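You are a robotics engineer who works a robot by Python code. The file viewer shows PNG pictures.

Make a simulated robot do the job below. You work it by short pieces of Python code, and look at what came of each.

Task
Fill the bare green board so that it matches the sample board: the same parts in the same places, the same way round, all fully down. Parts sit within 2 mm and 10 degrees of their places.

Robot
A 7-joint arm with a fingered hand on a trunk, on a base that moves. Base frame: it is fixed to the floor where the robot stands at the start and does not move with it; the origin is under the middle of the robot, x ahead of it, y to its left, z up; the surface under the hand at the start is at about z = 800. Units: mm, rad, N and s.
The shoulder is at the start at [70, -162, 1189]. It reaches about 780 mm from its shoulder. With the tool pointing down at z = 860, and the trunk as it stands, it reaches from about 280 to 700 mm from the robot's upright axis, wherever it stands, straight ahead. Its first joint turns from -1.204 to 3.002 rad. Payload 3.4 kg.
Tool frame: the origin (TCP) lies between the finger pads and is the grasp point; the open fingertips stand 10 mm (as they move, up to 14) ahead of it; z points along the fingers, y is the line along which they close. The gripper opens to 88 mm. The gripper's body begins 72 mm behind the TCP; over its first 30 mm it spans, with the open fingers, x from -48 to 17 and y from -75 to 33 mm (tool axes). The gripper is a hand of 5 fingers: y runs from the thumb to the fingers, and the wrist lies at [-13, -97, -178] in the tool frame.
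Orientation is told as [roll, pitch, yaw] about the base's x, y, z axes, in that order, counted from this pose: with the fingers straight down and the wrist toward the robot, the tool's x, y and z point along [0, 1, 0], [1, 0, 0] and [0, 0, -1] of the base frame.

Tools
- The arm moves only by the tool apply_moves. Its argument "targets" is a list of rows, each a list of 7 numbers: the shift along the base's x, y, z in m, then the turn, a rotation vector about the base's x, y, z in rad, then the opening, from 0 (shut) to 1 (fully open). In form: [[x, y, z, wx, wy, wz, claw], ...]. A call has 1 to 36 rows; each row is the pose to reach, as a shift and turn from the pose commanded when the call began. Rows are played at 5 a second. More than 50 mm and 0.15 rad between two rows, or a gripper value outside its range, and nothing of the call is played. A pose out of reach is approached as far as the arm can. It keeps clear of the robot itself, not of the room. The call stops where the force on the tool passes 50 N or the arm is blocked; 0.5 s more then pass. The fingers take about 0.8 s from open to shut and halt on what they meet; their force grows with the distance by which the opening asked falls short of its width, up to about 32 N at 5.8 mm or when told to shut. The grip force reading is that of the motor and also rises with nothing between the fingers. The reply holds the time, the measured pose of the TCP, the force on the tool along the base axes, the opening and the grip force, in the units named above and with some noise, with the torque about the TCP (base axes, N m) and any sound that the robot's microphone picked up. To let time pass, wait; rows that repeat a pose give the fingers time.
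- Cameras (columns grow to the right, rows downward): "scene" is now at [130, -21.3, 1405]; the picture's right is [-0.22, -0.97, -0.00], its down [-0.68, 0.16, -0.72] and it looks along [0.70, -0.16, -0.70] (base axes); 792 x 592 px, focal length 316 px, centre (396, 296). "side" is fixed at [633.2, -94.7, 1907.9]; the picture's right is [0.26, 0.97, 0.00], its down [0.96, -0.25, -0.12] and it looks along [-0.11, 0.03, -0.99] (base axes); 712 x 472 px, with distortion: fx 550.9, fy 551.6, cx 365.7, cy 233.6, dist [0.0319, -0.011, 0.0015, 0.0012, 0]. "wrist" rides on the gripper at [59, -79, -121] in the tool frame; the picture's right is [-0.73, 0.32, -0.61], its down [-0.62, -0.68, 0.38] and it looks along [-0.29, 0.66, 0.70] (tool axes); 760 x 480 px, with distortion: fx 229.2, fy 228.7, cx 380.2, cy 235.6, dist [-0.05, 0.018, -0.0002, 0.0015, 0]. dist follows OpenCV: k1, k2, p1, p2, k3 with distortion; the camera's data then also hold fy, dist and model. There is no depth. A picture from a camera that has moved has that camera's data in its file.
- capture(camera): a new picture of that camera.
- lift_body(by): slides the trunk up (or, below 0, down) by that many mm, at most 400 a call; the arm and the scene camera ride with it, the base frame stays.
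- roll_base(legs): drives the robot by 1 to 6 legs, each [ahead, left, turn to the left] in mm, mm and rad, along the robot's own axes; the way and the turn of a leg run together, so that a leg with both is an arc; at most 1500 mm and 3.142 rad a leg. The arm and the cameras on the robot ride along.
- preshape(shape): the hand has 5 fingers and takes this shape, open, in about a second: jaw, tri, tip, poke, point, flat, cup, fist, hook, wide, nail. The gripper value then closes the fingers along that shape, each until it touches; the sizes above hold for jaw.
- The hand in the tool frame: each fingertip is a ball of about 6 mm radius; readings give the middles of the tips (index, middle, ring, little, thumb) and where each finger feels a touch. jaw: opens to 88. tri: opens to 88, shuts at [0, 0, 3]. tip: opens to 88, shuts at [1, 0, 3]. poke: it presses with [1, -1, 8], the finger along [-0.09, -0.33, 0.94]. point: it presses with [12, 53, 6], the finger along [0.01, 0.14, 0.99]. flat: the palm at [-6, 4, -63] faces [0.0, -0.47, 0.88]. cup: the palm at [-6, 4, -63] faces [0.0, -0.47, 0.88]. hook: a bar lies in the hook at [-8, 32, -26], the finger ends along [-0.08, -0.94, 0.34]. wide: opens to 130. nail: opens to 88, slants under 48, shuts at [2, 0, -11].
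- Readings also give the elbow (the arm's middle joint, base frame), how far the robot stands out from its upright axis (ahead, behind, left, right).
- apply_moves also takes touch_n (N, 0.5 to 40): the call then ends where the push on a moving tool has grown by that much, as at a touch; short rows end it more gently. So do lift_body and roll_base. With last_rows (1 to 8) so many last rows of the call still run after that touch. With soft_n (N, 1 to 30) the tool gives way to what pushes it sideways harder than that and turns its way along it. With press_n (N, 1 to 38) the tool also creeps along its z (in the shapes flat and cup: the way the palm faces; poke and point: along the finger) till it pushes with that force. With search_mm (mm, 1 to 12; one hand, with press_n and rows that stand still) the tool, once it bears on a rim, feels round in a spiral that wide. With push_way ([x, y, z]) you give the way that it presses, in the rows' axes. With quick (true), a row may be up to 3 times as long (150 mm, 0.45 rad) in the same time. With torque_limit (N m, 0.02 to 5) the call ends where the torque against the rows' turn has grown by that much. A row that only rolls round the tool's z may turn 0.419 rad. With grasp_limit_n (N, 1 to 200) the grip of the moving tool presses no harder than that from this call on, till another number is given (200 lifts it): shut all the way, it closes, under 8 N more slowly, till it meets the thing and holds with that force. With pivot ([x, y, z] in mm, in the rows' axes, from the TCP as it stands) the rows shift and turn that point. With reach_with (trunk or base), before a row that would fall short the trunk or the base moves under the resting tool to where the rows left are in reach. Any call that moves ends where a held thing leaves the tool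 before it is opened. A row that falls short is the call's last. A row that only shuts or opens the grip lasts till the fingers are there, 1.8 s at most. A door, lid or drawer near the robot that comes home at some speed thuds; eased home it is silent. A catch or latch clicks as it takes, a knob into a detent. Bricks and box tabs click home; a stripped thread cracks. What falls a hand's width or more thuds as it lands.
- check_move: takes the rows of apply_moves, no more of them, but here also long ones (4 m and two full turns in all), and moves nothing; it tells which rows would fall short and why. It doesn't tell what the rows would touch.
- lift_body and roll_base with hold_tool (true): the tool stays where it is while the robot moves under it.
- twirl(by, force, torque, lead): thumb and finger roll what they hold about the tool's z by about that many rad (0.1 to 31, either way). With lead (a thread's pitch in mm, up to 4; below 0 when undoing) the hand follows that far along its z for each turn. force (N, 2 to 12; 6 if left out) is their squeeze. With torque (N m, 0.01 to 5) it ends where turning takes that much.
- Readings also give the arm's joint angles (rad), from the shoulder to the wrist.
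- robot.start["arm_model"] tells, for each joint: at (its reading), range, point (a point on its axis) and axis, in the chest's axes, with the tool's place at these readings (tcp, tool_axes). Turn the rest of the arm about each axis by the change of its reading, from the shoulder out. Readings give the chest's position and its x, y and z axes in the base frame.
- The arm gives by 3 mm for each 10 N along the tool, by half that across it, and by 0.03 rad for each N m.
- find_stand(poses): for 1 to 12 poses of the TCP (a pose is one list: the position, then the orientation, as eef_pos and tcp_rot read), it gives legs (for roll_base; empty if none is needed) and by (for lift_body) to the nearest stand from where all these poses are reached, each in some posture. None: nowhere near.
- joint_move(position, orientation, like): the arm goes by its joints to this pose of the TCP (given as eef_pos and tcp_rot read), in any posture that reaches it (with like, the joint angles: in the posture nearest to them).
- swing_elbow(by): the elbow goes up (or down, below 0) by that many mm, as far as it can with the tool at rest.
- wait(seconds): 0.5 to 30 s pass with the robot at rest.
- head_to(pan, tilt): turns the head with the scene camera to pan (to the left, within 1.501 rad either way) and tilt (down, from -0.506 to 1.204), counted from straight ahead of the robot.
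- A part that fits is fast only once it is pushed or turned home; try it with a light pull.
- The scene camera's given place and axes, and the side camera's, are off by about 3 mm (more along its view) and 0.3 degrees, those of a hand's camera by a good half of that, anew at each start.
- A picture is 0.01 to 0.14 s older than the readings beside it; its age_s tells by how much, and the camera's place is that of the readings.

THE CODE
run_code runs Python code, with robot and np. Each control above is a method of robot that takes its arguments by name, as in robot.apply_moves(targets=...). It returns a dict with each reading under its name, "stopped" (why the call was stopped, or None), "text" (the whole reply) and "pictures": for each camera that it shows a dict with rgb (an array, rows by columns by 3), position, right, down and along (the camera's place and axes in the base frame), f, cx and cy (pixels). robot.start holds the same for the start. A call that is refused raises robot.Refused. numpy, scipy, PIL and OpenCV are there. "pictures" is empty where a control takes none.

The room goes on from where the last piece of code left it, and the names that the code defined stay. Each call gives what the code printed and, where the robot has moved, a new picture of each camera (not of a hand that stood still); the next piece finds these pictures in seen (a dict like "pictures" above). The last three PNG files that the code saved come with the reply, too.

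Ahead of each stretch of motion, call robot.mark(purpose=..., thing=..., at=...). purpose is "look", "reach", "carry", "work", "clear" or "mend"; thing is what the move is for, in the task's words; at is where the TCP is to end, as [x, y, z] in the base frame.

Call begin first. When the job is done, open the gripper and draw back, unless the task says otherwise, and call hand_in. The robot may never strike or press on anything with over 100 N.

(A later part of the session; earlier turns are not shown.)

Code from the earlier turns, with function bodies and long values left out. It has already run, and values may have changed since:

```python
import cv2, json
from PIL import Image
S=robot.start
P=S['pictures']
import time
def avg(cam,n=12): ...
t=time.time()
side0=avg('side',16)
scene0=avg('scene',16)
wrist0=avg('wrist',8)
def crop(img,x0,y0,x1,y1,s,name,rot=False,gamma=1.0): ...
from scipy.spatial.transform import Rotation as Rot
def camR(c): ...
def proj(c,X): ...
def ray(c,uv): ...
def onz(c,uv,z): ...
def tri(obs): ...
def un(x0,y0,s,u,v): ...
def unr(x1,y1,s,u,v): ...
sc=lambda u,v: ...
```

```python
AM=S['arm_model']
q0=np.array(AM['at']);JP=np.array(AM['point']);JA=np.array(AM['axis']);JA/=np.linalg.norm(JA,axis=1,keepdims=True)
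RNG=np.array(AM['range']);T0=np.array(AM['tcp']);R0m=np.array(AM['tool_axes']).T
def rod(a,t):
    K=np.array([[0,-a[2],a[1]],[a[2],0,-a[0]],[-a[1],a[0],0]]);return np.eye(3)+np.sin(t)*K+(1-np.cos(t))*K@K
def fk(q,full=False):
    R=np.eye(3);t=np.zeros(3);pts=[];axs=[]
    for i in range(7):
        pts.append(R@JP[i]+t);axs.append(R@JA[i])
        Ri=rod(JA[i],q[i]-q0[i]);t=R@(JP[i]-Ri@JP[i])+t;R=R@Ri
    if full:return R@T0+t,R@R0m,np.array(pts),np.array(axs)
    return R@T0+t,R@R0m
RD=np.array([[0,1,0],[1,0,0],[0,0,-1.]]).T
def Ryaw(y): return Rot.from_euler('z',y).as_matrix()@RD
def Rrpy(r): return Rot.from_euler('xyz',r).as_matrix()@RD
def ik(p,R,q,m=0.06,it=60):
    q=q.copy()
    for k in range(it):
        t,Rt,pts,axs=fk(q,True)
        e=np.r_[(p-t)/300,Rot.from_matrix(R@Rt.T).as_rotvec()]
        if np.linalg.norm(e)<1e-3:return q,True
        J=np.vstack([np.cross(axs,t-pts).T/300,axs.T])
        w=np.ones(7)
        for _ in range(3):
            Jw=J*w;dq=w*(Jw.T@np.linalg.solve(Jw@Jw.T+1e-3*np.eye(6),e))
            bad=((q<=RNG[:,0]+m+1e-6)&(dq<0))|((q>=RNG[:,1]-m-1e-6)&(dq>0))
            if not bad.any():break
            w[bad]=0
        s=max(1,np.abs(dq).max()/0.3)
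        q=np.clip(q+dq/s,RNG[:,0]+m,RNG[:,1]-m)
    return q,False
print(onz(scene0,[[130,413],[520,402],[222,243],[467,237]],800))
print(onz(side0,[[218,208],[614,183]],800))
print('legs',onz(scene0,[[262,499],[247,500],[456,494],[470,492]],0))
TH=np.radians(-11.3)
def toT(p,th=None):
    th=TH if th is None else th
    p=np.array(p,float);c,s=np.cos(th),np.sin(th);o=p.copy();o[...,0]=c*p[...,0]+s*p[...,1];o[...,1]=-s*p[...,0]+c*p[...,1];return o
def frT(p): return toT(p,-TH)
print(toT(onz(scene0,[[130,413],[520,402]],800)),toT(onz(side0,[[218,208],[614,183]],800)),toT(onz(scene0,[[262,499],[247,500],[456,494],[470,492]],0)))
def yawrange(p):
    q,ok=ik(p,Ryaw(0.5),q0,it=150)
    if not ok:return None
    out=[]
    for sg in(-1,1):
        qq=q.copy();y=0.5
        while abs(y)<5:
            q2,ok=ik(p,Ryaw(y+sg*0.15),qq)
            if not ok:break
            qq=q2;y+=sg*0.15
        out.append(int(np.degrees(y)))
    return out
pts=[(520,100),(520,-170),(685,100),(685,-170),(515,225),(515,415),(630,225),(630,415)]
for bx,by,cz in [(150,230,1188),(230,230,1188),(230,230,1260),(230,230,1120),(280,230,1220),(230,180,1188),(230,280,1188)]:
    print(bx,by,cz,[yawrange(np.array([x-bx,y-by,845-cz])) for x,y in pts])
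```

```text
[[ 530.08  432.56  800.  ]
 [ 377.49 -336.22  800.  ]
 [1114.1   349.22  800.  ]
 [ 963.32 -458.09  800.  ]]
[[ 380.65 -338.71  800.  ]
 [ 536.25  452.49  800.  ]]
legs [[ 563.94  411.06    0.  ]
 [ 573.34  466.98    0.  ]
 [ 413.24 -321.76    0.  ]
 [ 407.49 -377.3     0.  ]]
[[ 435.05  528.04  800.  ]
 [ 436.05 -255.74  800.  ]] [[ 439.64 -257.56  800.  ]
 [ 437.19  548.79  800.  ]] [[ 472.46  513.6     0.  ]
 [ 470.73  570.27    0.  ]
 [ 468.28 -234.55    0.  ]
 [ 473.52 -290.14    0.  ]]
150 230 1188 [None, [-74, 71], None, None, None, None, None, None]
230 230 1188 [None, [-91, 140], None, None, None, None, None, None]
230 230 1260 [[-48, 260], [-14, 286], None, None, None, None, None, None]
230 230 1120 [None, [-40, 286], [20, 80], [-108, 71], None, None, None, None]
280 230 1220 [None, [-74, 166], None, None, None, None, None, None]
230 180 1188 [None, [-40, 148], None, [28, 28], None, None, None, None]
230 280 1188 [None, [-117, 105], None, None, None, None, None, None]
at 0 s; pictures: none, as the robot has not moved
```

```python
t,Rt=fk(np.array(S['joint angles']));print(t+np.array(S['chest position']),S['eef_pos'])
rng=np.random.default_rng(0)
def iks(p,R,n=25,m=0.06):
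    out=[]
    for i in range(n):
        qs=RNG[:,0]+(RNG[:,1]-RNG[:,0])*rng.uniform(.15,.85,7)
        q,ok=ik(p,R,qs,m,it=70)
        if ok: out.append(q)
    return out
t0=time.time()
p=np.array([520-230,100-230,845-1188.])
for y in range(-120,241,30):
    s=iks(p,Ryaw(np.radians(y)),12)
    print(y,len(s),[np.round(x,1) for x in s[:3]])
print(time.time()-t0)
for tgt in ([500,-100,870],):
  for y in (-2,-1.5,-1,0,1,1.5,2,2.5,3):
    d=(np.array(tgt)-S['eef_pos'])/1000
    print(y,robot.check_move(targets=[[*d,0,0,y,1]])['text'])
```

```text
[ 370.14 -401.63 1059.37] [370.8, -404.0, 1057.6]
-120 0 []
-90 1 [array([ 1.7,  0.1, -2.5,  2.3, -1.7,  1.4,  0.5])]
-60 0 []
-30 0 []
0 0 []
30 0 []
60 8 [array([-0.2,  0.9, -0.3,  2.4,  0.9, -1.2, -0.3]), array([-0.2,  0.7, -0.2,  2.4,  0.9, -1.3, -0.4]), array([ 1.1,  1.3, -1.8,  2.4,  0.6, -0.6,  0.4])]
90 6 [array([ 0.3,  1.1, -0.8,  2.3,  1.4, -1. , -0.7]), array([ 0.4,  1.2, -1. ,  2.3,  1.4, -0.9, -0.7]), array([ 0.9,  1.2, -1.5,  2.3, -1.7,  0.8,  2.5])]
120 4 [array([ 1.5,  1. , -2.2,  2.1,  1.9, -0.7, -1.3]), array([ 1.5,  1. , -2.2,  2.1,  1.9, -0.7, -1.3]), array([ 0.6,  1. , -1. ,  2.1, -1.5,  1.3,  1.9])]
150 4 [array([ 1.1,  0.9, -1.6,  2. ,  1.8, -1.3, -1.6]), array([ 1.1,  0.9, -1.5,  2. , -1.4,  1.4,  1.5]), array([ 1.1,  0.9, -1.5,  2. ,  1.8, -1.4, -1.6])]
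180 4 [array([ 1.4,  0.7, -2. ,  2. , -1.3,  1.3,  1.2]), array([ 1.7,  0.5, -2.5,  2. , -1. ,  1. ,  1. ]), array([ 1.4,  0.7, -2. ,  2. , -1.3,  1.4,  1.2])]
210 0 []
240 3 [array([ 1.7,  0.3, -2.4,  2.1,  1.7, -1.4, -2.5]), array([ 1.8,  0.2, -2.5,  2.1, -1.4,  1.2,  0.6]), array([ 1.7,  0.3, -2.4,  2.1, -1.5,  1.4,  0.7])]
9.969720840454102
-2 would fall short: row 1 (row 1: joint 2, 6 at its end (1 is at the shoulder); short by 150.0 mm and 0.785 rad; another posture of the arm reaches the last pose; with reach_with the robot looks for a place from which the rows are in reach)
fingertips at the last pose, as now bent (base frame): [[484.0, -146.0, 869.0], [470.0, -141.0, 868.0], [458.0, -135.0, 871.0], [447.0, -128.0, 887.0], [520.0, -53.0, 870.0]]
-1.5 would fall short: row 1 (row 1: joint 1, 2, 6 at its end (1 is at the shoulder); short by 125.0 mm and 0.489 rad; another posture of the arm reaches the last pose; with reach_with the robot looks for a place from which the rows are in reach)
fingertips at the last pose, as now bent (base frame): [[508.0, -147.0, 869.0], [494.0, -149.0, 868.0], [480.0, -150.0, 871.0], [467.0, -149.0, 887.0], [496.0, -49.0, 870.0]]
-1 would fall short: row 1 (row 1: joint 1, 2 at its end (1 is at the shoulder); short by 104.0 mm and 0.262 rad; another posture of the arm reaches the last pose; with reach_with the robot looks for a place from which the rows are in reach)
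fingertips at the last pose, as now bent (base frame): [[530.0, -137.0, 869.0], [519.0, -146.0, 868.0], [507.0, -153.0, 871.0], [495.0, -159.0, 887.0], [472.0, -57.0, 870.0]]
0 would fall short: row 1 (row 1: joint 1, 2 at its end (1 is at the shoulder); short by 55.0 mm and 0.0 rad; another posture of the arm reaches the last pose; with reach_with the robot looks for a place from which the rows are in reach)
fingertips at the last pose, as now bent (base frame): [[548.0, -94.0, 869.0], [549.0, -108.0, 868.0], [549.0, -122.0, 871.0], [547.0, -135.0, 887.0], [449.0, -99.0, 870.0]]
1 would fall short: row 1 (row 1: joint 1, 2 at its end (1 is at the shoulder); short by 36.0 mm and 0.087 rad; another posture of the arm reaches the last pose; with reach_with the robot looks for a place from which the rows are in reach)
fingertips at the last pose, as now bent (base frame): [[522.0, -55.0, 869.0], [534.0, -62.0, 868.0], [546.0, -69.0, 871.0], [556.0, -78.0, 887.0], [472.0, -141.0, 870.0]]
1.5 would fall short: row 1 (row 1: joint 1, 2 at its end (1 is at the shoulder); short by 49.0 mm and 0.192 rad; another posture of the arm reaches the last pose; with reach_with the robot looks for a place from which the rows are in reach)
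fingertips at the last pose, as now bent (base frame): [[498.0, -50.0, 869.0], [512.0, -50.0, 868.0], [526.0, -51.0, 871.0], [539.0, -54.0, 887.0], [496.0, -149.0, 870.0]]
2 would fall short: row 1 (row 1: joint 1, 2 at its end (1 is at the shoulder); short by 71.0 mm and 0.367 rad; another posture of the arm reaches the last pose; with reach_with the robot looks for a place from which the rows are in reach)
fingertips at the last pose, as now bent (base frame): [[475.0, -56.0, 869.0], [487.0, -50.0, 868.0], [500.0, -44.0, 871.0], [512.0, -40.0, 887.0], [520.0, -144.0, 870.0]]
2.5 would fall short: row 1 (row 1: joint 1, 2 at its end (1 is at the shoulder); short by 93.0 mm and 0.611 rad; another posture of the arm reaches the last pose; with reach_with the robot looks for a place from which the rows are in reach)
fingertips at the last pose, as now bent (base frame): [[457.0, -74.0, 869.0], [465.0, -62.0, 868.0], [473.0, -51.0, 871.0], [483.0, -41.0, 887.0], [540.0, -129.0, 870.0]]
3 would fall short: row 1 (row 1: joint 1, 2 at its end (1 is at the shoulder); short by 115.0 mm and 0.89 rad; no clear posture reaches the last pose from here; it does with the base 100.0 mm ahead and 0.0 to the left; it does with the tool turned by [-0.035, -0.262, 0.0] rad about the base axes; with reach_with the robot looks for a place from which the rows are in reach)
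fingertips at the last pose, as now bent (base frame): [[450.0, -97.0, 869.0], [451.0, -83.0, 868.0], [453.0, -69.0, 871.0], [457.0, -56.0, 887.0], [549.0, -106.0, 870.0]]
at 0 s; pictures: scene, wrist, side
```

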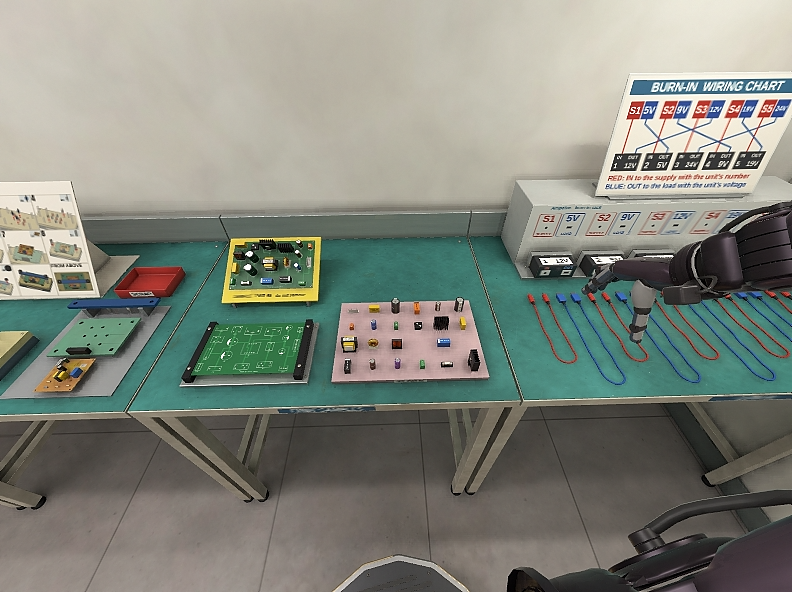

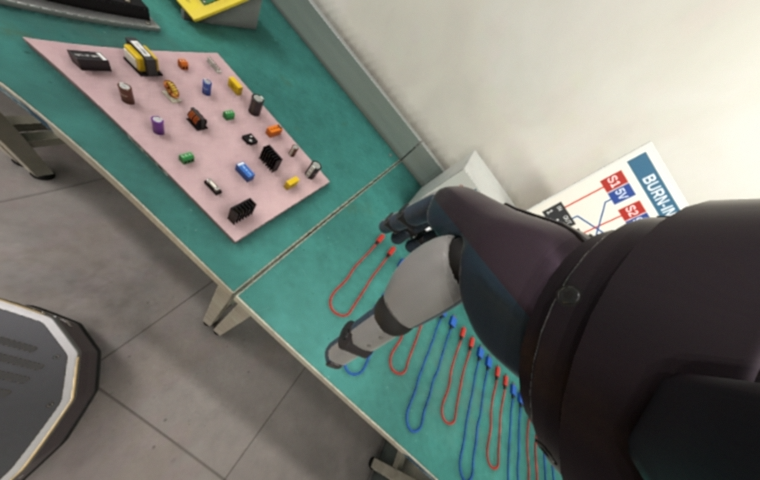

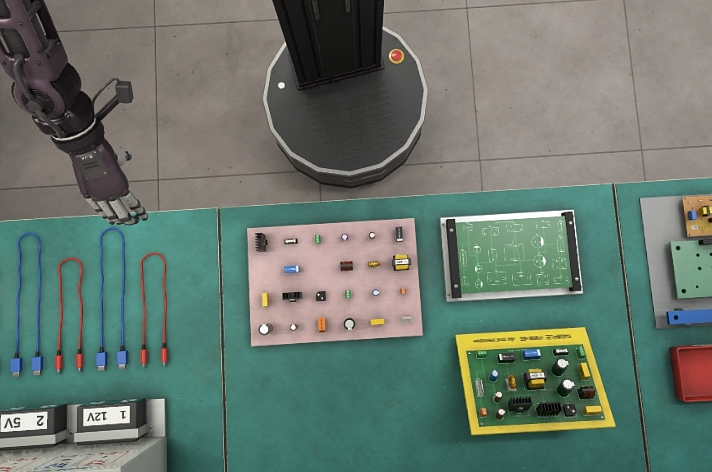

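```python
t_z,R_z,P_z,A_z=fk(np.zeros(7),True)
print(P_z,A_z,t_z,R_z)
SH=np.array([70,-159.1,0.3])
W0=P_z[5];E0=P_z[3]
wT=R_z.T@(W0-t_z);print('wrist in tool',wT)
q4s=np.linspace(0.0,2.7,541)
Wq=np.array([rod(A_z[3],a)@(W0-E0)+E0-SH for a in q4s]);Dq=np.linalg.norm(Wq,axis=1)
print(Dq[::30],q4s[np.argmax(Dq)])
```

```text
[[  70.    -92.6     0.2 ]
 [  70.   -159.1     0.3 ]
 [  69.93 -159.3   -92.4 ]
 [  98.46 -159.8  -308.69]
 [  69.95 -159.94 -392.25]
 [  70.02 -160.35 -569.71]
 [  69.96 -160.43 -624.77]] [[ 0. -1.  0.]
 [-1.  0. -0.]
 [ 0. -0. -1.]
 [-0. -1.  0.]
 [ 0. -0. -1.]
 [-0. -1.  0.]
 [ 0. -0. -1.]] [  40.37 -148.11 -770.1 ] [[ 0.   0.8 -0.6]
 [ 1.  -0.  -0. ]
 [-0.  -0.6 -0.8]]
wrist in tool [ -12.67  -96.87 -177.88]
[570.01 572.68 572.16 568.44 561.55 551.52 538.42 522.32 503.31 481.51 457.03 430.03 400.67 369.12 335.57 300.26 263.41 225.32 186.34] 0.2
at 0 s; pictures: none, as the robot has not moved
```

```python
Ei=np.array([28.46,0,-309.]);Wi=np.array([0,0,-570.])
q4s=np.linspace(0.21,2.7,500);Wq=np.array([rod(np.array([0,-1.,0]),a)@(Wi-Ei)+Ei for a in q4s]);Dq=np.linalg.norm(Wq,axis=1)
Rzi=np.array([[0,.7986,-.6019],[1,0,0],[0,-.6019,-.7986]])
SW=np.radians(np.arange(-30,181,5.))
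def ika(p,R,sw=SW):
    "p in chest frame; returns q[nsw,2(wrist branch),7], elbow"
    w=p+R@wT-SH;d=np.linalg.norm(w)
    if d>Dq[0] or d<Dq[-1]:return None,None
    q4=np.interp(-d,-Dq,q4s);R4=rod(np.array([0,-1.,0]),q4);w0=R4@(Wi-Ei)+Ei
    a0=w0/np.linalg.norm(w0);b0=Ei-a0*(Ei@a0);b0/=np.linalg.norm(b0);F0=np.stack([a0,b0,np.cross(a0,b0)],1)
    a=w/d;dn=np.array([0,0,-1.]);dn=dn-a*(dn@a);dn/=np.linalg.norm(dn);rt=np.cross(dn,a)
    b=np.cos(sw)[:,None]*dn+np.sin(sw)[:,None]*rt
    F=np.stack([np.tile(a,(len(sw),1)),b,np.cross(a,b)],2);Rs=F@F0.T
    e=-Rot.from_matrix(Rs).as_euler('YXZ')
    Rw=(Rs@R4).transpose(0,2,1)@R@Rzi.T
    f=-Rot.from_matrix(Rw).as_euler('ZYZ')
    g=f.copy();g[:,1]*=-1;g[:,0]+=np.pi;g[:,2]+=np.pi;g=(g+np.pi)%(2*np.pi)-np.pi
    q=np.stack([np.c_[e,np.full(len(sw),q4),f],np.c_[e,np.full(len(sw),q4),g]],1)
    return q,Rs@Ei+SH
def marg(q): return np.minimum(q-RNG[:,0],RNG[:,1]-q).min(-1)
q,el=ika(np.array([400,0,-340.]),Ryaw(0.8));print(q[18],el[18],fk(q[18,0]),fk(q[18,1])[0])
import warnings;warnings.filterwarnings('ignore')
Y=np.arange(-135,271,15)
def line(p,rb=0):
    s=''
    for y in Y:
        q,el=ika(p,Ryaw(np.radians(y)-rb))
        if q is None:s+='  ';continue
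        m=marg(q);ok=(el[:,1]<-130)|(el[:,0]>230)
        m=m[ok].max(0) if ok.any() else [-1,-1]
        s+=''.join((c.upper() if v>.2 else c) if v>.05 else '.' for c,v in zip('ab',m))
    return s
def scan(bx,by,cz,rb=0):
    print('stand',bx,by,cz,rb);print(' '*12+''.join(f'{y:<6d}' for y in Y[::3]))
    for x,y in pts:
        p=rod(np.array([0,0,1.]),-rb)@np.array([x-bx,y-by,845-cz]);print(f'{x:5d}{y:5d}  '+line(p,rb))
for a in [(150,230,1188),(220,230,1188),(220,230,1290),(170,230,1260),(220,280,1260)]:scan(*a)
```

```text
[[ 0.66  0.62 -1.12  2.14  0.59 -1.22  0.48]
 [ 0.66  0.62 -1.12  2.14 -2.55  1.22 -2.66]] [ 242.62 -318.08 -202.72] (array([ 400.11,   -0.71, -340.33]), array([[-0.72,  0.7 ,  0.  ],
       [ 0.7 ,  0.72, -0.  ],
       [-0.  , -0.  , -1.  ]])) [ 400.18   -0.61 -340.36]
stand 150 230 1188 0
            -135  -90   -45   0     45    90    135   180   225   270   
  520  100  ababab.b.b........a.ababABABABABABABABABABabababababab.b
  520 -170  ..........abAbABABABABABABABABABabab....................
  685  100  ......ababababABABABABABAbABABABABab..          ......ab
  685 -170    ..ababABABABABABABABABABAB                      ..abab
  515  225  ababab.b.b.b.b.babababAbABABABABABABABABABABababababab.b
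  515  415    ..................abABABABABABABABABABab....    ......
  630  225  ........ababababABABABABABABABABABABABab................
  630  415            ......ababABABABABABABABab                    
stand 220 230 1188 0
            -135  -90   -45   0     45    90    135   180   225   270   
  520  100  ababab....................ababABABABABABABABababababab..
  520 -170  ............abABABAbABABABABABABababab..................
  685  100  .....b.bababababABAbABABABABABABABABABabab...........b.b
  685 -170  ..ababababABABABABABABABABABABab..        ........ababab
  515  225  ABababababab..............ababABABABABABABABABABABababab
  515  415  ......................abABABABABABABABABABab............
  630  225  .....b.b.b.bababababAbAbABABABABABABABABABababab.....b.b
  630  415          ..........abABABABABABABABABABab..              
stand 220 230 1290 0
            -135  -90   -45   0     45    90    135   180   225   270   
  520  100  ababab........abAbA.A.AbABABABABABABABABABABABabababab..
  520 -170  .b.b.bababA.A.AbABABABABABABABABABABABaBabab.b.b.b.b.bab
  685  100  ...b.babababababAbA.AbABABABABABABABABab...........b.bab
  685 -170  ababABABABABAbAbABABABABABAB                  ..ababABAB
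  515  225  ababababab......abABA.A.A.AbABABABABABABABABABABabababab
  515  415      ..................abA.A.ABABABABABABab......    ....
  630  225  .......b.b.bababababA.A.AbABABABABABABABABabab.........b
  630  415            ........abAbABAbABABABABAB..                  
stand 170 230 1260 0
            -135  -90   -45   0     45    90    135   180   225   270   
  520  100  abababab........a.a.A.AbABABABABABABABABABABabababababab
  520 -170  .b.babababAbA.AbABABABABABABABABABabababab.b.b.b.b.babab
  685  100  ......abababABABABAbABABABABABABABab            ......ab
  685 -170    abABABABABABABABABABABAB                        abABAB
  515  225  abababab.b.b........a.A.AbABABABABABABABABABABababababab
  515  415        ..............abAbAbAbABABABABABABab..          ..
  630  225  ......ababababababABAbAbABABABABABABABab..............ab
  630  415              ....ababABABABABABABAB                      
stand 220 280 1260 0
            -135  -90   -45   0     45    90    135   180   225   270   
  520  100  abab..........aba.a.abABABABABABABABABABABABabababab....
  520 -170  .babababAbA.A.ABABABABABABABABABABababab.b.b.b.b.bababab
  685  100  ...b.babababababAbA.ABABABABABABABABabab...........b.bab
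  685 -170  ababABABABABABABABABABABAB                      ababABAB
  515  225  abababab........ababa.a.AbAbABABABABABABABABABABabababab
  515  415  ......................abA.A.ABABABABABABABabab..........
  630  225  ab.b.b.b.b.babababa.A.AbABABABABABABABABABabababab.b.b.b
  630  415        ..........ababABAbAbABABABABABABab..            ..
at 0 s; pictures: none, as the robot has not moved
```

```python
from PIL import ImageDraw
def rectify(c,X0,X1,Y0,Y1,z,s,img=None,interp=cv2.INTER_CUBIC):
    "bench frame; picture up = +X, left = +Y"
    H=int(round((X1-X0)*s));W=int(round((Y1-Y0)*s))
    gx=X1-(np.arange(H)+.5)/s;gy=Y1-(np.arange(W)+.5)/s
    G=np.stack([np.repeat(gx,W),np.tile(gy,H),np.full(H*W,float(z))],1)
    uv=proj(c,frT(G)).astype(np.float32).reshape(H,W,2)
    return cv2.remap((c['rgb'] if img is None else img).astype(np.float32),uv[...,0],uv[...,1],interp)
def grid(im,X0,X1,Y0,Y1,s,step=20,name=None,gamma=1,full=False):
    I=Image.fromarray((255*(np.clip(im,0,255)/255)**gamma).astype(np.uint8));d=ImageDraw.Draw(I)
    for x in range(int(np.ceil(X0/step))*step,int(X1)+1,step):
        r=(X1-x)*s;d.line([0,r,I.width if full else 12,r],fill=(255,255,0));d.text((14,r-5),str(x),fill=(255,255,0))
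    for y in range(int(np.ceil(Y0/step))*step,int(Y1)+1,step):
        r=(Y1-y)*s;d.line([r,0,r,I.height if full else 12],fill=(255,255,0));d.text((r-8,14),str(y),fill=(255,255,0))
    if name:I.save(name)
    return I
grid(rectify(side0,480,660,180,450,824,5),480,660,180,450,5,name='a.png')
grid(rectify(side0,475,730,-210,145,828,4),475,730,-210,145,4,name='b.png')
crop(side0['rgb'],240,0,460,200,4,'c.png',False,0.6)
```

```text
at 0 s; pictures: a.png, b.png, c.png
```

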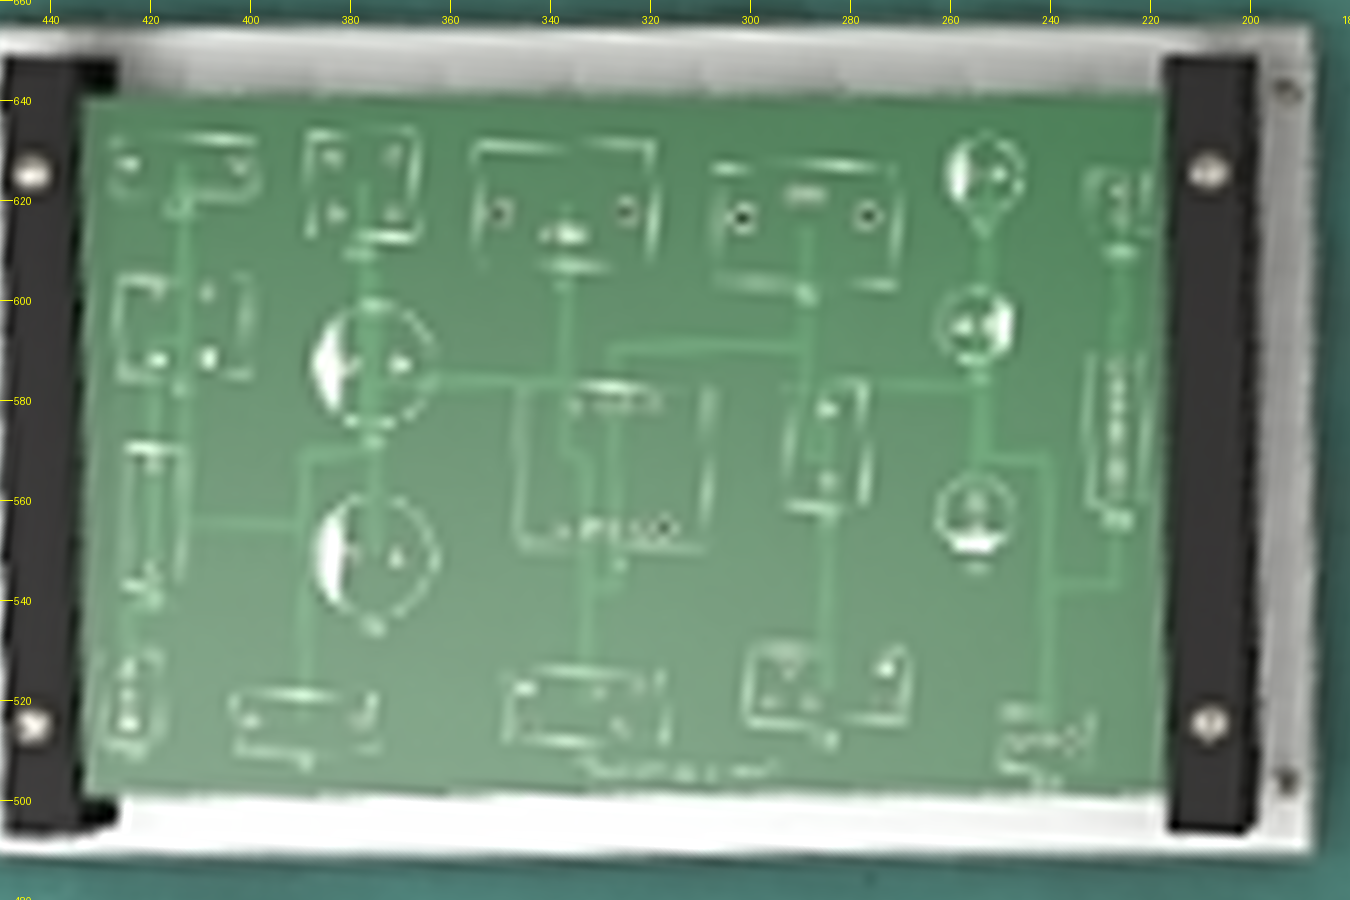

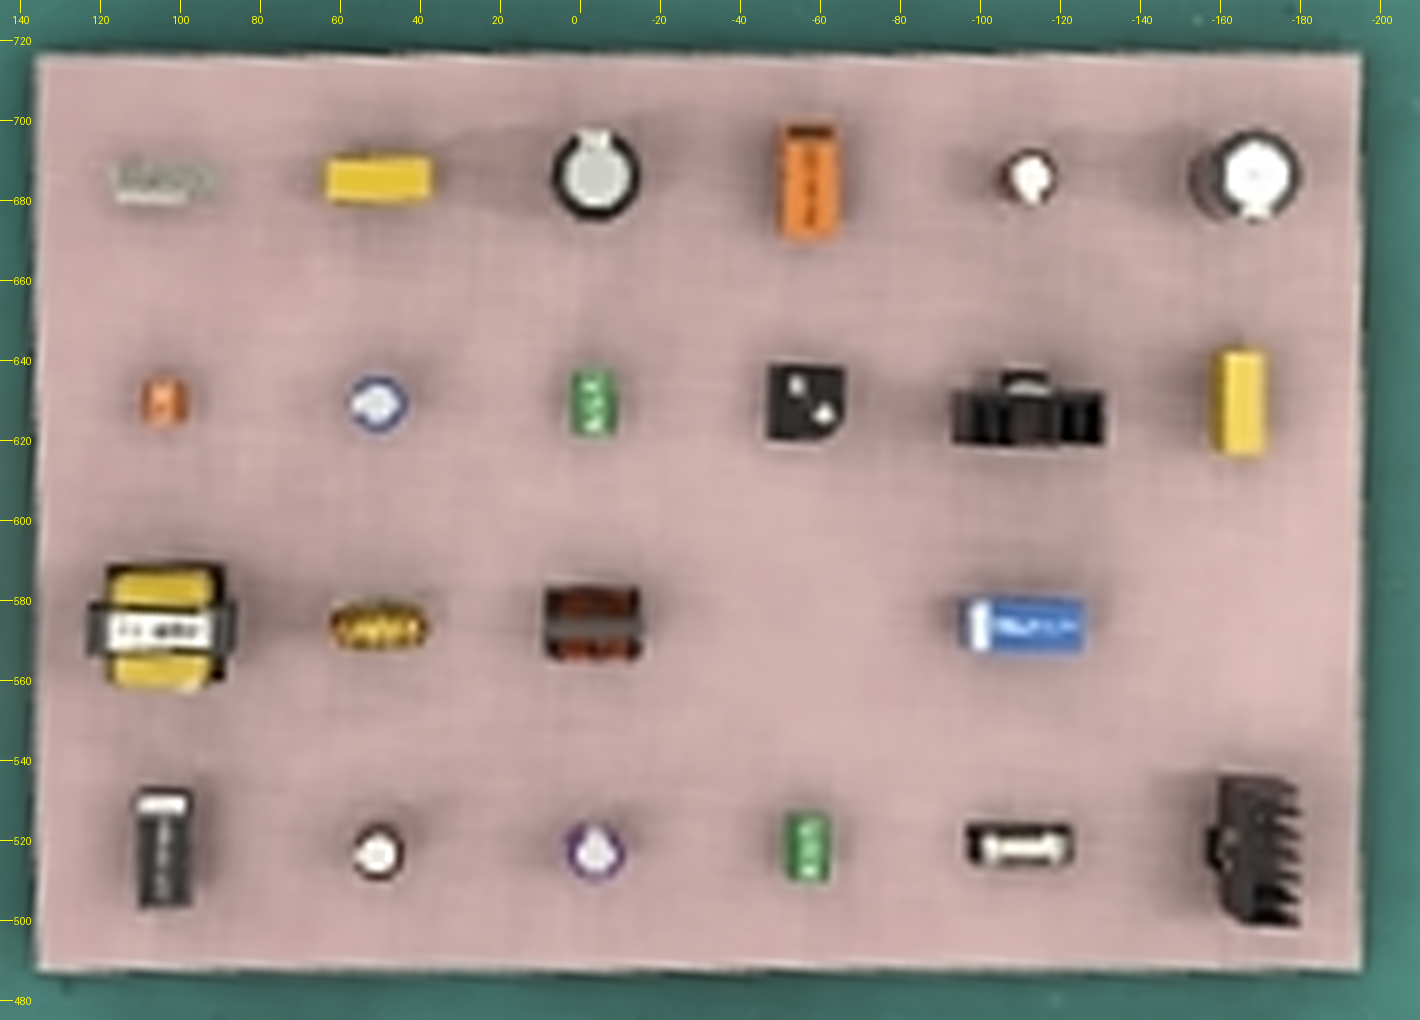

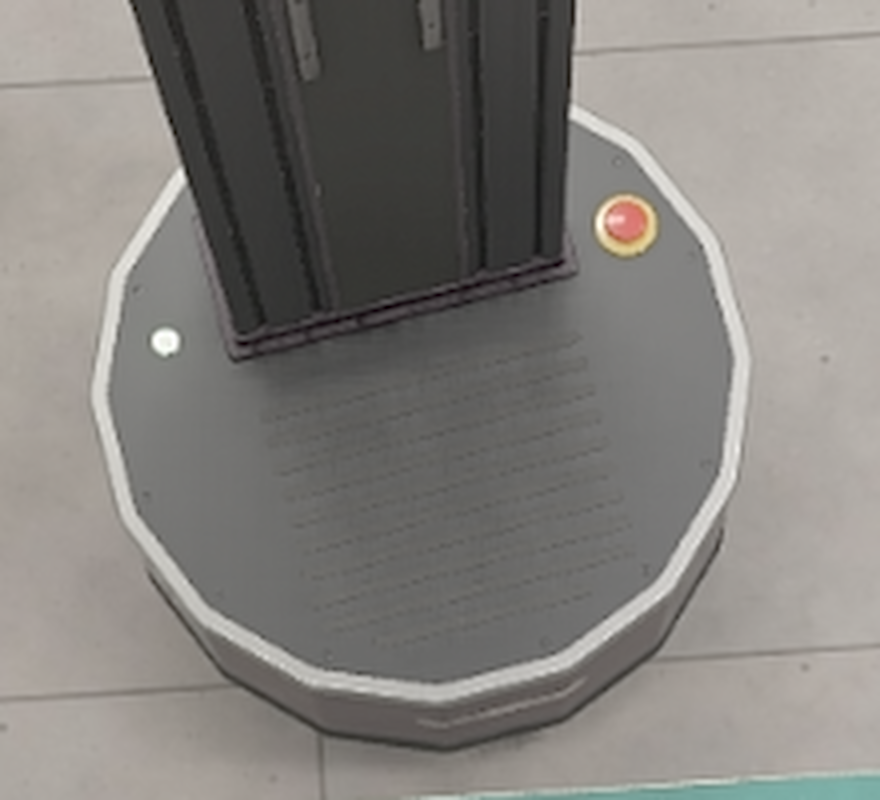

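```python
FO=dict(header=(684,104),xa=(685,50),biga=(685,-4),brownb=(685,-111),bigb=(685,-165),oterm=(630,104),bluecap=(629,50),gta=(629,-3),bridge=(629,-56),hsa=(628,-111),xb=(630,-165),trafo=(573,104),toroid=(573,50),choke=(574,-3),bluerel=(573,-111),blackrel=(518,104),browna=(517,50),gtb=(518,-57),fuse=(518,-110),hsb=(517,-165))
BO=dict(X1=(627,413),BR=(623,377),HS1=(618,337),HS2=(615,289),CA=(625,253),CB=(595,255),OT=(619,226),CH=(594,413),BA=(587,375),BB=(548,375),X2=(556,420),GA=(521,424),FU=(515,389),RB=(518,333),RK=(523,284),GB=(512,241),TR=(566,327),TO=(571,284),CC=(557,255),HD=(573,226))
def bestm(x,y,yaw,bx,by,cz,rb,z=840):
    p=rod(np.array([0,0,1.]),-rb)@np.array([x-bx,y-by,z-cz]);q,el=ika(p,Ryaw(np.radians(yaw)-rb))
    if q is None:return -1
    m=np.minimum(marg(q)[:,0],q[0,0,3]-0.55);ok=((el[:,1]<-130)|(el[:,0]>230))&(q[:,0,1]<1.45)
    return m[ok].max() if ok.any() else -1
def table(bx,by,cz,rb):
    print('stand',bx,by,cz,rb)
    for D in (FO,BO):
        print(' | '.join(k+':'+','.join(f'{yaw}'+('' if m>.2 else '?') for yaw in(-90,0,90,180) for m in [bestm(*v,yaw,bx,by,cz,rb)] if m>.06) for k,v in D.items()))
res=[]
for bx in(130,170,210,250):
  for by in(160,200,240,280,320):
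    for cz in(1190,1240,1290,1340):
      for rb in(0,0.3,0.6):
        if np.hypot(470-bx,513-by)<310:continue
        s=0
        for k,v in list(FO.items())[::2]: s+=sum(w*np.clip(bestm(*v,yaw,bx,by,cz,rb)/.25,0,1) for yaw,w in((-90,.4),(0,1),(90,1),(180,.3)))
        for k,v in list(BO.items())[::2]: s+=sum(w*np.clip(bestm(*v,yaw,bx,by,cz,rb)/.25,0,1) for yaw,w in((0,.8),(90,1.5),(180,.6)))
        res.append((round(s,1),bx,by,cz,rb))
res.sort(reverse=True);print(res[:25])
for r in res[:3]:table(*r[1:])
table(220,280,1260,0)
```

```text
[(np.float64(49.8), 250, 280, 1340, 0.6), (np.float64(49.7), 210, 280, 1340, 0.6), (np.float64(48.8), 250, 200, 1340, 0.6), (np.float64(48.8), 250, 160, 1340, 0.6), (np.float64(48.7), 210, 240, 1340, 0.6), (np.float64(48.6), 250, 240, 1340, 0.6), (np.float64(48.6), 170, 240, 1340, 0.6), (np.float64(48.5), 250, 280, 1340, 0.3), (np.float64(48.4), 210, 280, 1340, 0.3), (np.float64(48.2), 210, 200, 1340, 0.6), (np.float64(47.6), 210, 160, 1340, 0.6), (np.float64(47.5), 210, 320, 1290, 0.3), (np.float64(47.4), 250, 240, 1340, 0.3), (np.float64(46.9), 250, 200, 1340, 0.3), (np.float64(46.9), 170, 200, 1340, 0.6), (np.float64(46.6), 210, 320, 1340, 0.6), (np.float64(46.5), 170, 280, 1290, 0.6), (np.float64(46.4), 250, 280, 1340, 0), (np.float64(46.4), 170, 280, 1340, 0.6), (np.float64(46.4), 170, 160, 1340, 0.6), (np.float64(46.3), 210, 320, 1340, 0.3), (np.float64(46.3), 210, 240, 1340, 0.3), (np.float64(46.2), 250, 280, 1290, 0.3), (np.float64(46.2), 210, 320, 1290, 0.6), (np.float64(46.2), 210, 280, 1290, 0.3)]
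stand 250 280 1340 0.6
header:0,90,180 | xa:0,90,180? | biga:-90,0,90 | brownb:-90,0 | bigb:-90,0 | oterm:-90?,0,90,180 | bluecap:-90?,0,90,180 | gta:0,90,180? | bridge:-90,0,90 | hsa:-90,0,180? | xb:-90,0 | trafo:-90?,0,90,180 | toroid:-90?,0,90,180 | choke:-90,0,90,180 | bluerel:-90,0,90,180? | blackrel:-90?,0,90,180 | browna:-90?,0,90,180 | gtb:-90,0,90?,180? | fuse:-90,0,90? | hsb:-90,0,180
X1:-90?,0?,90,180 | BR:-90?,0,90,180 | HS1:-90?,0,90,180 | HS2:-90?,0,90,180 | CA:-90?,0,90,180 | CB:-90?,0,90,180 | OT:-90?,0,90,180 | CH:-90?,0?,90,180 | BA:-90?,0,90,180 | BB:-90?,0?,90,180 | X2:-90?,0?,90,180 | GA:-90?,0?,90,180 | FU:-90?,0?,90,180 | RB:-90?,0,90,180 | RK:-90?,0,90,180 | GB:-90?,0,90,180 | TR:-90?,0,90,180 | TO:-90?,0,90,180 | CC:-90?,0,90,180 | HD:-90?,0,90,180
stand 210 280 1340 0.6
header:0,90,180? | xa:-90?,0,90 | biga:-90,0,90 | brownb:-90,0 | bigb:-90,0 | oterm:0,90,180 | bluecap:0,90,180? | gta:-90,0,90,180? | bridge:-90,0,90 | hsa:-90,0 | xb:-90,0 | trafo:-90?,0,90,180 | toroid:-90?,0,90,180 | choke:-90?,0,90,180? | bluerel:-90,0,90?,180? | blackrel:-90?,0,90,180 | browna:-90?,0,90,180 | gtb:-90?,0,90,180? | fuse:-90,0,90,180? | hsb:-90,0,180
X1:0,90,180 | BR:0,90,180 | HS1:-90?,0,90,180 | HS2:-90?,0,90,180 | CA:-90?,0,90,180 | CB:-90?,0,90,180 | OT:-90?,0,90,180 | CH:0?,90,180 | BA:-90?,0,90,180 | BB:-90?,0,90,180 | X2:-90?,0?,90,180 | GA:-90?,0?,90,180 | FU:-90?,0?,90,180 | RB:-90?,0,90,180 | RK:-90?,0,90,180 | GB:-90?,0,90,180 | TR:-90?,0,90,180 | TO:-90?,0,90,180 | CC:-90?,0,90,180 | HD:-90?,0,90,180
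stand 250 200 1340 0.6
header:-90?,0,90,180 | xa:0,90,180 | biga:0,90,180? | brownb:-90,0,90 | bigb:-90,0 | oterm:-90?,0,90,180 | bluecap:-90?,0,90,180 | gta:-90?,0,90,180 | bridge:-90?,0,90,180 | hsa:-90?,0,90,180? | xb:-90,0,90,180? | trafo:-90?,0,90,180 | toroid:-90?,0,90,180 | choke:-90?,0,90,180 | bluerel:-90?,0,90,180? | blackrel:-90?,0,90,180 | browna:0,90,180 | gtb:-90?,0,90,180 | fuse:-90,0,90?,180 | hsb:-90,0,90?,180?
X1:0?,90,180? | BR:0?,90,180 | HS1:-90?,0?,90,180 | HS2:-90?,0,90,180 | CA:-90?,0,90,180 | CB:-90?,0,90,180 | OT:-90?,0,90,180 | CH:0?,90,180 | BA:-90?,90,180 | BB:-90?,90,180 | X2:0?,90,180 | GA:-90?,90,180 | FU:-90?,90,180 | RB:-90?,0?,90,180 | RK:-90?,0,90,180 | GB:-90?,0,90,180 | TR:-90?,0?,90,180 | TO:-90?,0,90,180 | CC:-90?,0,90,180 | HD:-90?,0,90,180
stand 220 280 1260 0
header:-90?,0,90 | xa:-90?,0,90 | biga:-90?,0,90 | brownb:-90,0 | bigb:-90,0 | oterm:0,90,180? | bluecap:0,90,180? | gta:0,90,180? | bridge:-90?,0,90 | hsa:-90?,0,90 | xb:-90,0 | trafo:0,90,180 | toroid:0,90,180? | choke:0,90,180? | bluerel:-90?,0,90 | blackrel:0?,90,180 | browna:0,90,180 | gtb:0,90,180? | fuse:0,90,180? | hsb:-90?,0,90
X1:0?,90 | BR:0?,90 | HS1:0?,90,180? | HS2:0?,90,180? | CA:0?,90,180? | CB:0?,90,180 | OT:0?,90,180? | CH:0?,90 | BA:0?,90,180? | BB:0?,90,180 | X2:90,180? | GA:90,180? | FU:90,180 | RB:90,180 | RK:-90?,0?,90,180 | GB:-90?,0?,90,180 | TR:90,180 | TO:-90?,90,180 | CC:-90?,0?,90,180 | HD:-90?,0?,90,180
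at 0 s; pictures: none, as the robot has not moved
```

```python
LOG=[];VIEWS={}
def brief(r):
    print({k:r.get(k) for k in('stopped','time_s','eef_pos','tcp_rot','ft_force','opening','grasp_force','joint angles','elbow','chest position','robot x, y, heading')})
robot.mark(purpose='reach',thing='parts on the foam and the bare board',at=[740,-78,1058])
r=robot.roll_base(legs=[[293,161,0.30]]);print(r['text'])
r=robot.head_to(pan=-0.65,tilt=1.0);brief(r)
```

```text
time_s: 2.3
eef_pos: [734.7, -75.8, 1058.8]
tcp_rot: [0.001, -0.001, 0.303]
ft_force: [0.0, -1.2, 0.1]
moment: [-0.02, 0.01, 0.02]
opening: 87.7
grasp_force: 0.0
shape: jaw
fingertips: [[4.9, 49.0, 1.3], [-9.7, 49.8, 3.3], [-22.9, 49.6, 0.0], [-35.3, 48.1, -16.3], [-0.7, -50.7, 1.7]]
joint angles: [-0.086, 2.557, -0.724, 2.131, 0.866, 0.178, 1.395]
elbow: [471.3, -97.9, 1434.4]
trunk travel left (down, up): [-675.0, 265.0]
robot x, y, heading: [261.0, 203.8, 0.3]
stands out: [433.0, 261.0, 261.0, 462.0]
chest position: [259.5, 198.8, 1188.6]
chest axes: [[0.9547, 0.2976, 0.0014], [-0.2976, 0.9547, 0.0028], [-0.0005, -0.0031, 1.0]]
head pan, tilt: [-0.225, 0.771]
{'stopped': None, 'time_s': 3.6, 'eef_pos': [734.4, -73.9, 1058.3], 'tcp_rot': [0.0, 0.001, 0.303], 'ft_force': [-0.3, 0.1, 0.2], 'opening': 87.7, 'grasp_force': 0.0, 'joint angles': [-0.086, 2.559, -0.723, 2.133, 0.867, 0.176, 1.396], 'elbow': [472.1, -98.1, 1431.7], 'chest position': [260.6, 199.6, 1188.9], 'robot x, y, heading': [261.0, 203.9, 0.3]}
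at 4 s; pictures: scene, wrist, side
```

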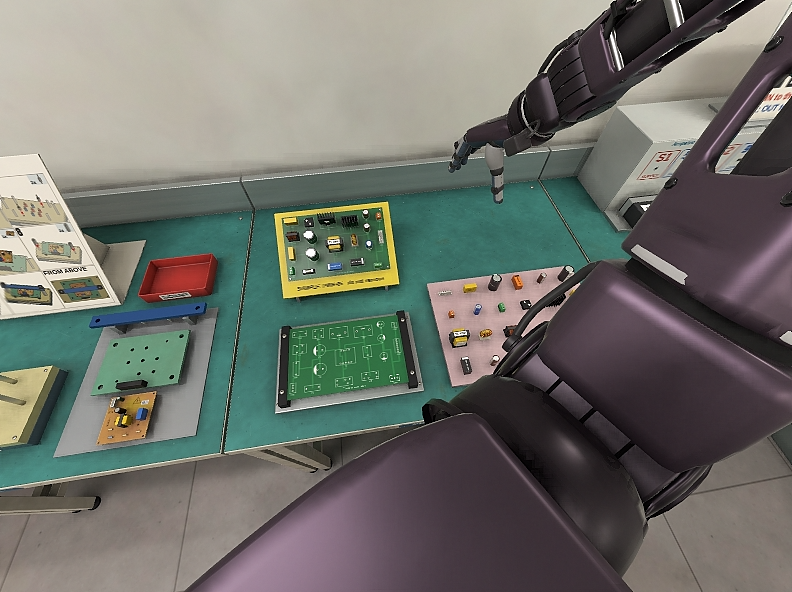

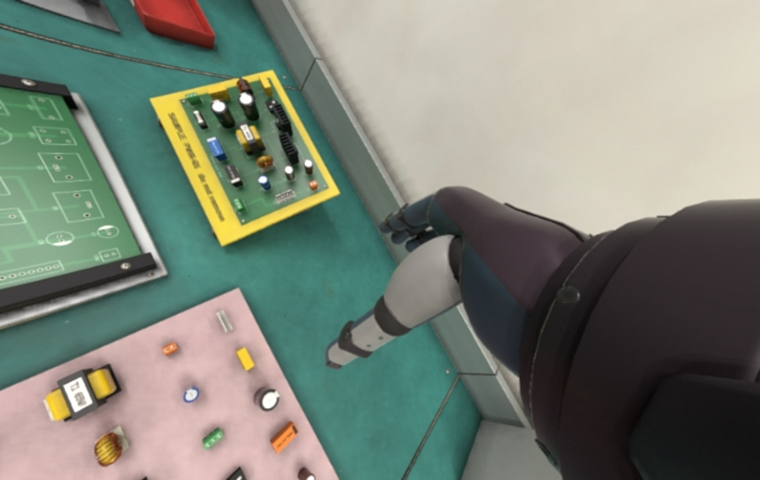

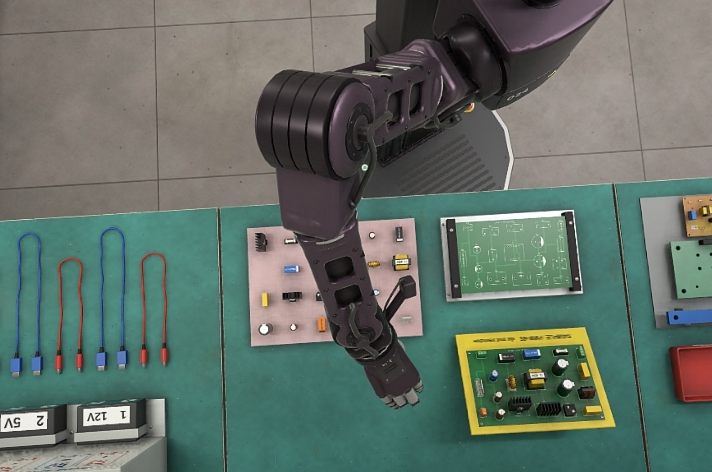

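```python
def avg(cam,n=8):
    acc=[];ps=[]
    for i in range(n):
        r=robot.capture(camera=cam); p=r['pictures'][cam]; acc.append(p['rgb'].astype(np.float32));ps.append(p)
    q=dict(p); q['rgb']=np.mean(acc,0)
    for k in('position','right','down','along'):q[k]=np.mean([x[k] for x in ps],0)
    q['psd']=np.std([x['position'] for x in ps],0);q['asd']=np.std([x['along'] for x in ps],0);q['keys']=list(r.keys())
    return q
w1=avg('wrist',10);sc1=avg('scene',6)
print(w1['psd'],w1['asd']*1000,w1['keys'],w1['position'],sc1['psd'],sc1['position'])
for i in range(4):print(robot.check_move(targets=[[0,0,0,0,0,0,1]])['text'])
crop(w1['rgb'],145,60,345,250,7,'a.png',False,0.8)
crop(w1['rgb'],30,285,340,480,5,'b.png',False,0.8)
crop(sc1['rgb'],268,195,408,305,10,'c.png',False,0.8)
VIEWS['w0']=wrist0;VIEWS['w1']=w1
```

```text
[0. 0. 0.] [0. 0. 0.] ['stopped', 'text', 'taken', 'pictures'] [ 642.4  -40.8 1178.9] [0. 0. 0.] [ 375.1  190.1 1387.5]
every row is in reach
fingertips at the last pose, as now bent (base frame): [[780.0, -54.0, 1057.0], [785.0, -67.0, 1056.0], [789.0, -80.0, 1059.0], [791.0, -93.0, 1075.0], [686.0, -88.0, 1058.0]]
every row is in reach
fingertips at the last pose, as now bent (base frame): [[780.0, -54.0, 1057.0], [785.0, -67.0, 1056.0], [789.0, -80.0, 1059.0], [791.0, -93.0, 1075.0], [686.0, -88.0, 1058.0]]
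every row is in reach
fingertips at the last pose, as now bent (base frame): [[780.0, -54.0, 1057.0], [785.0, -67.0, 1056.0], [789.0, -80.0, 1059.0], [791.0, -93.0, 1075.0], [686.0, -88.0, 1058.0]]
every row is in reach
fingertips at the last pose, as now bent (base frame): [[780.0, -54.0, 1057.0], [785.0, -67.0, 1056.0], [789.0, -80.0, 1059.0], [791.0, -93.0, 1075.0], [686.0, -88.0, 1058.0]]
at 4 s; pictures: scene, wrist, side, a.png, b.png, c.png
```

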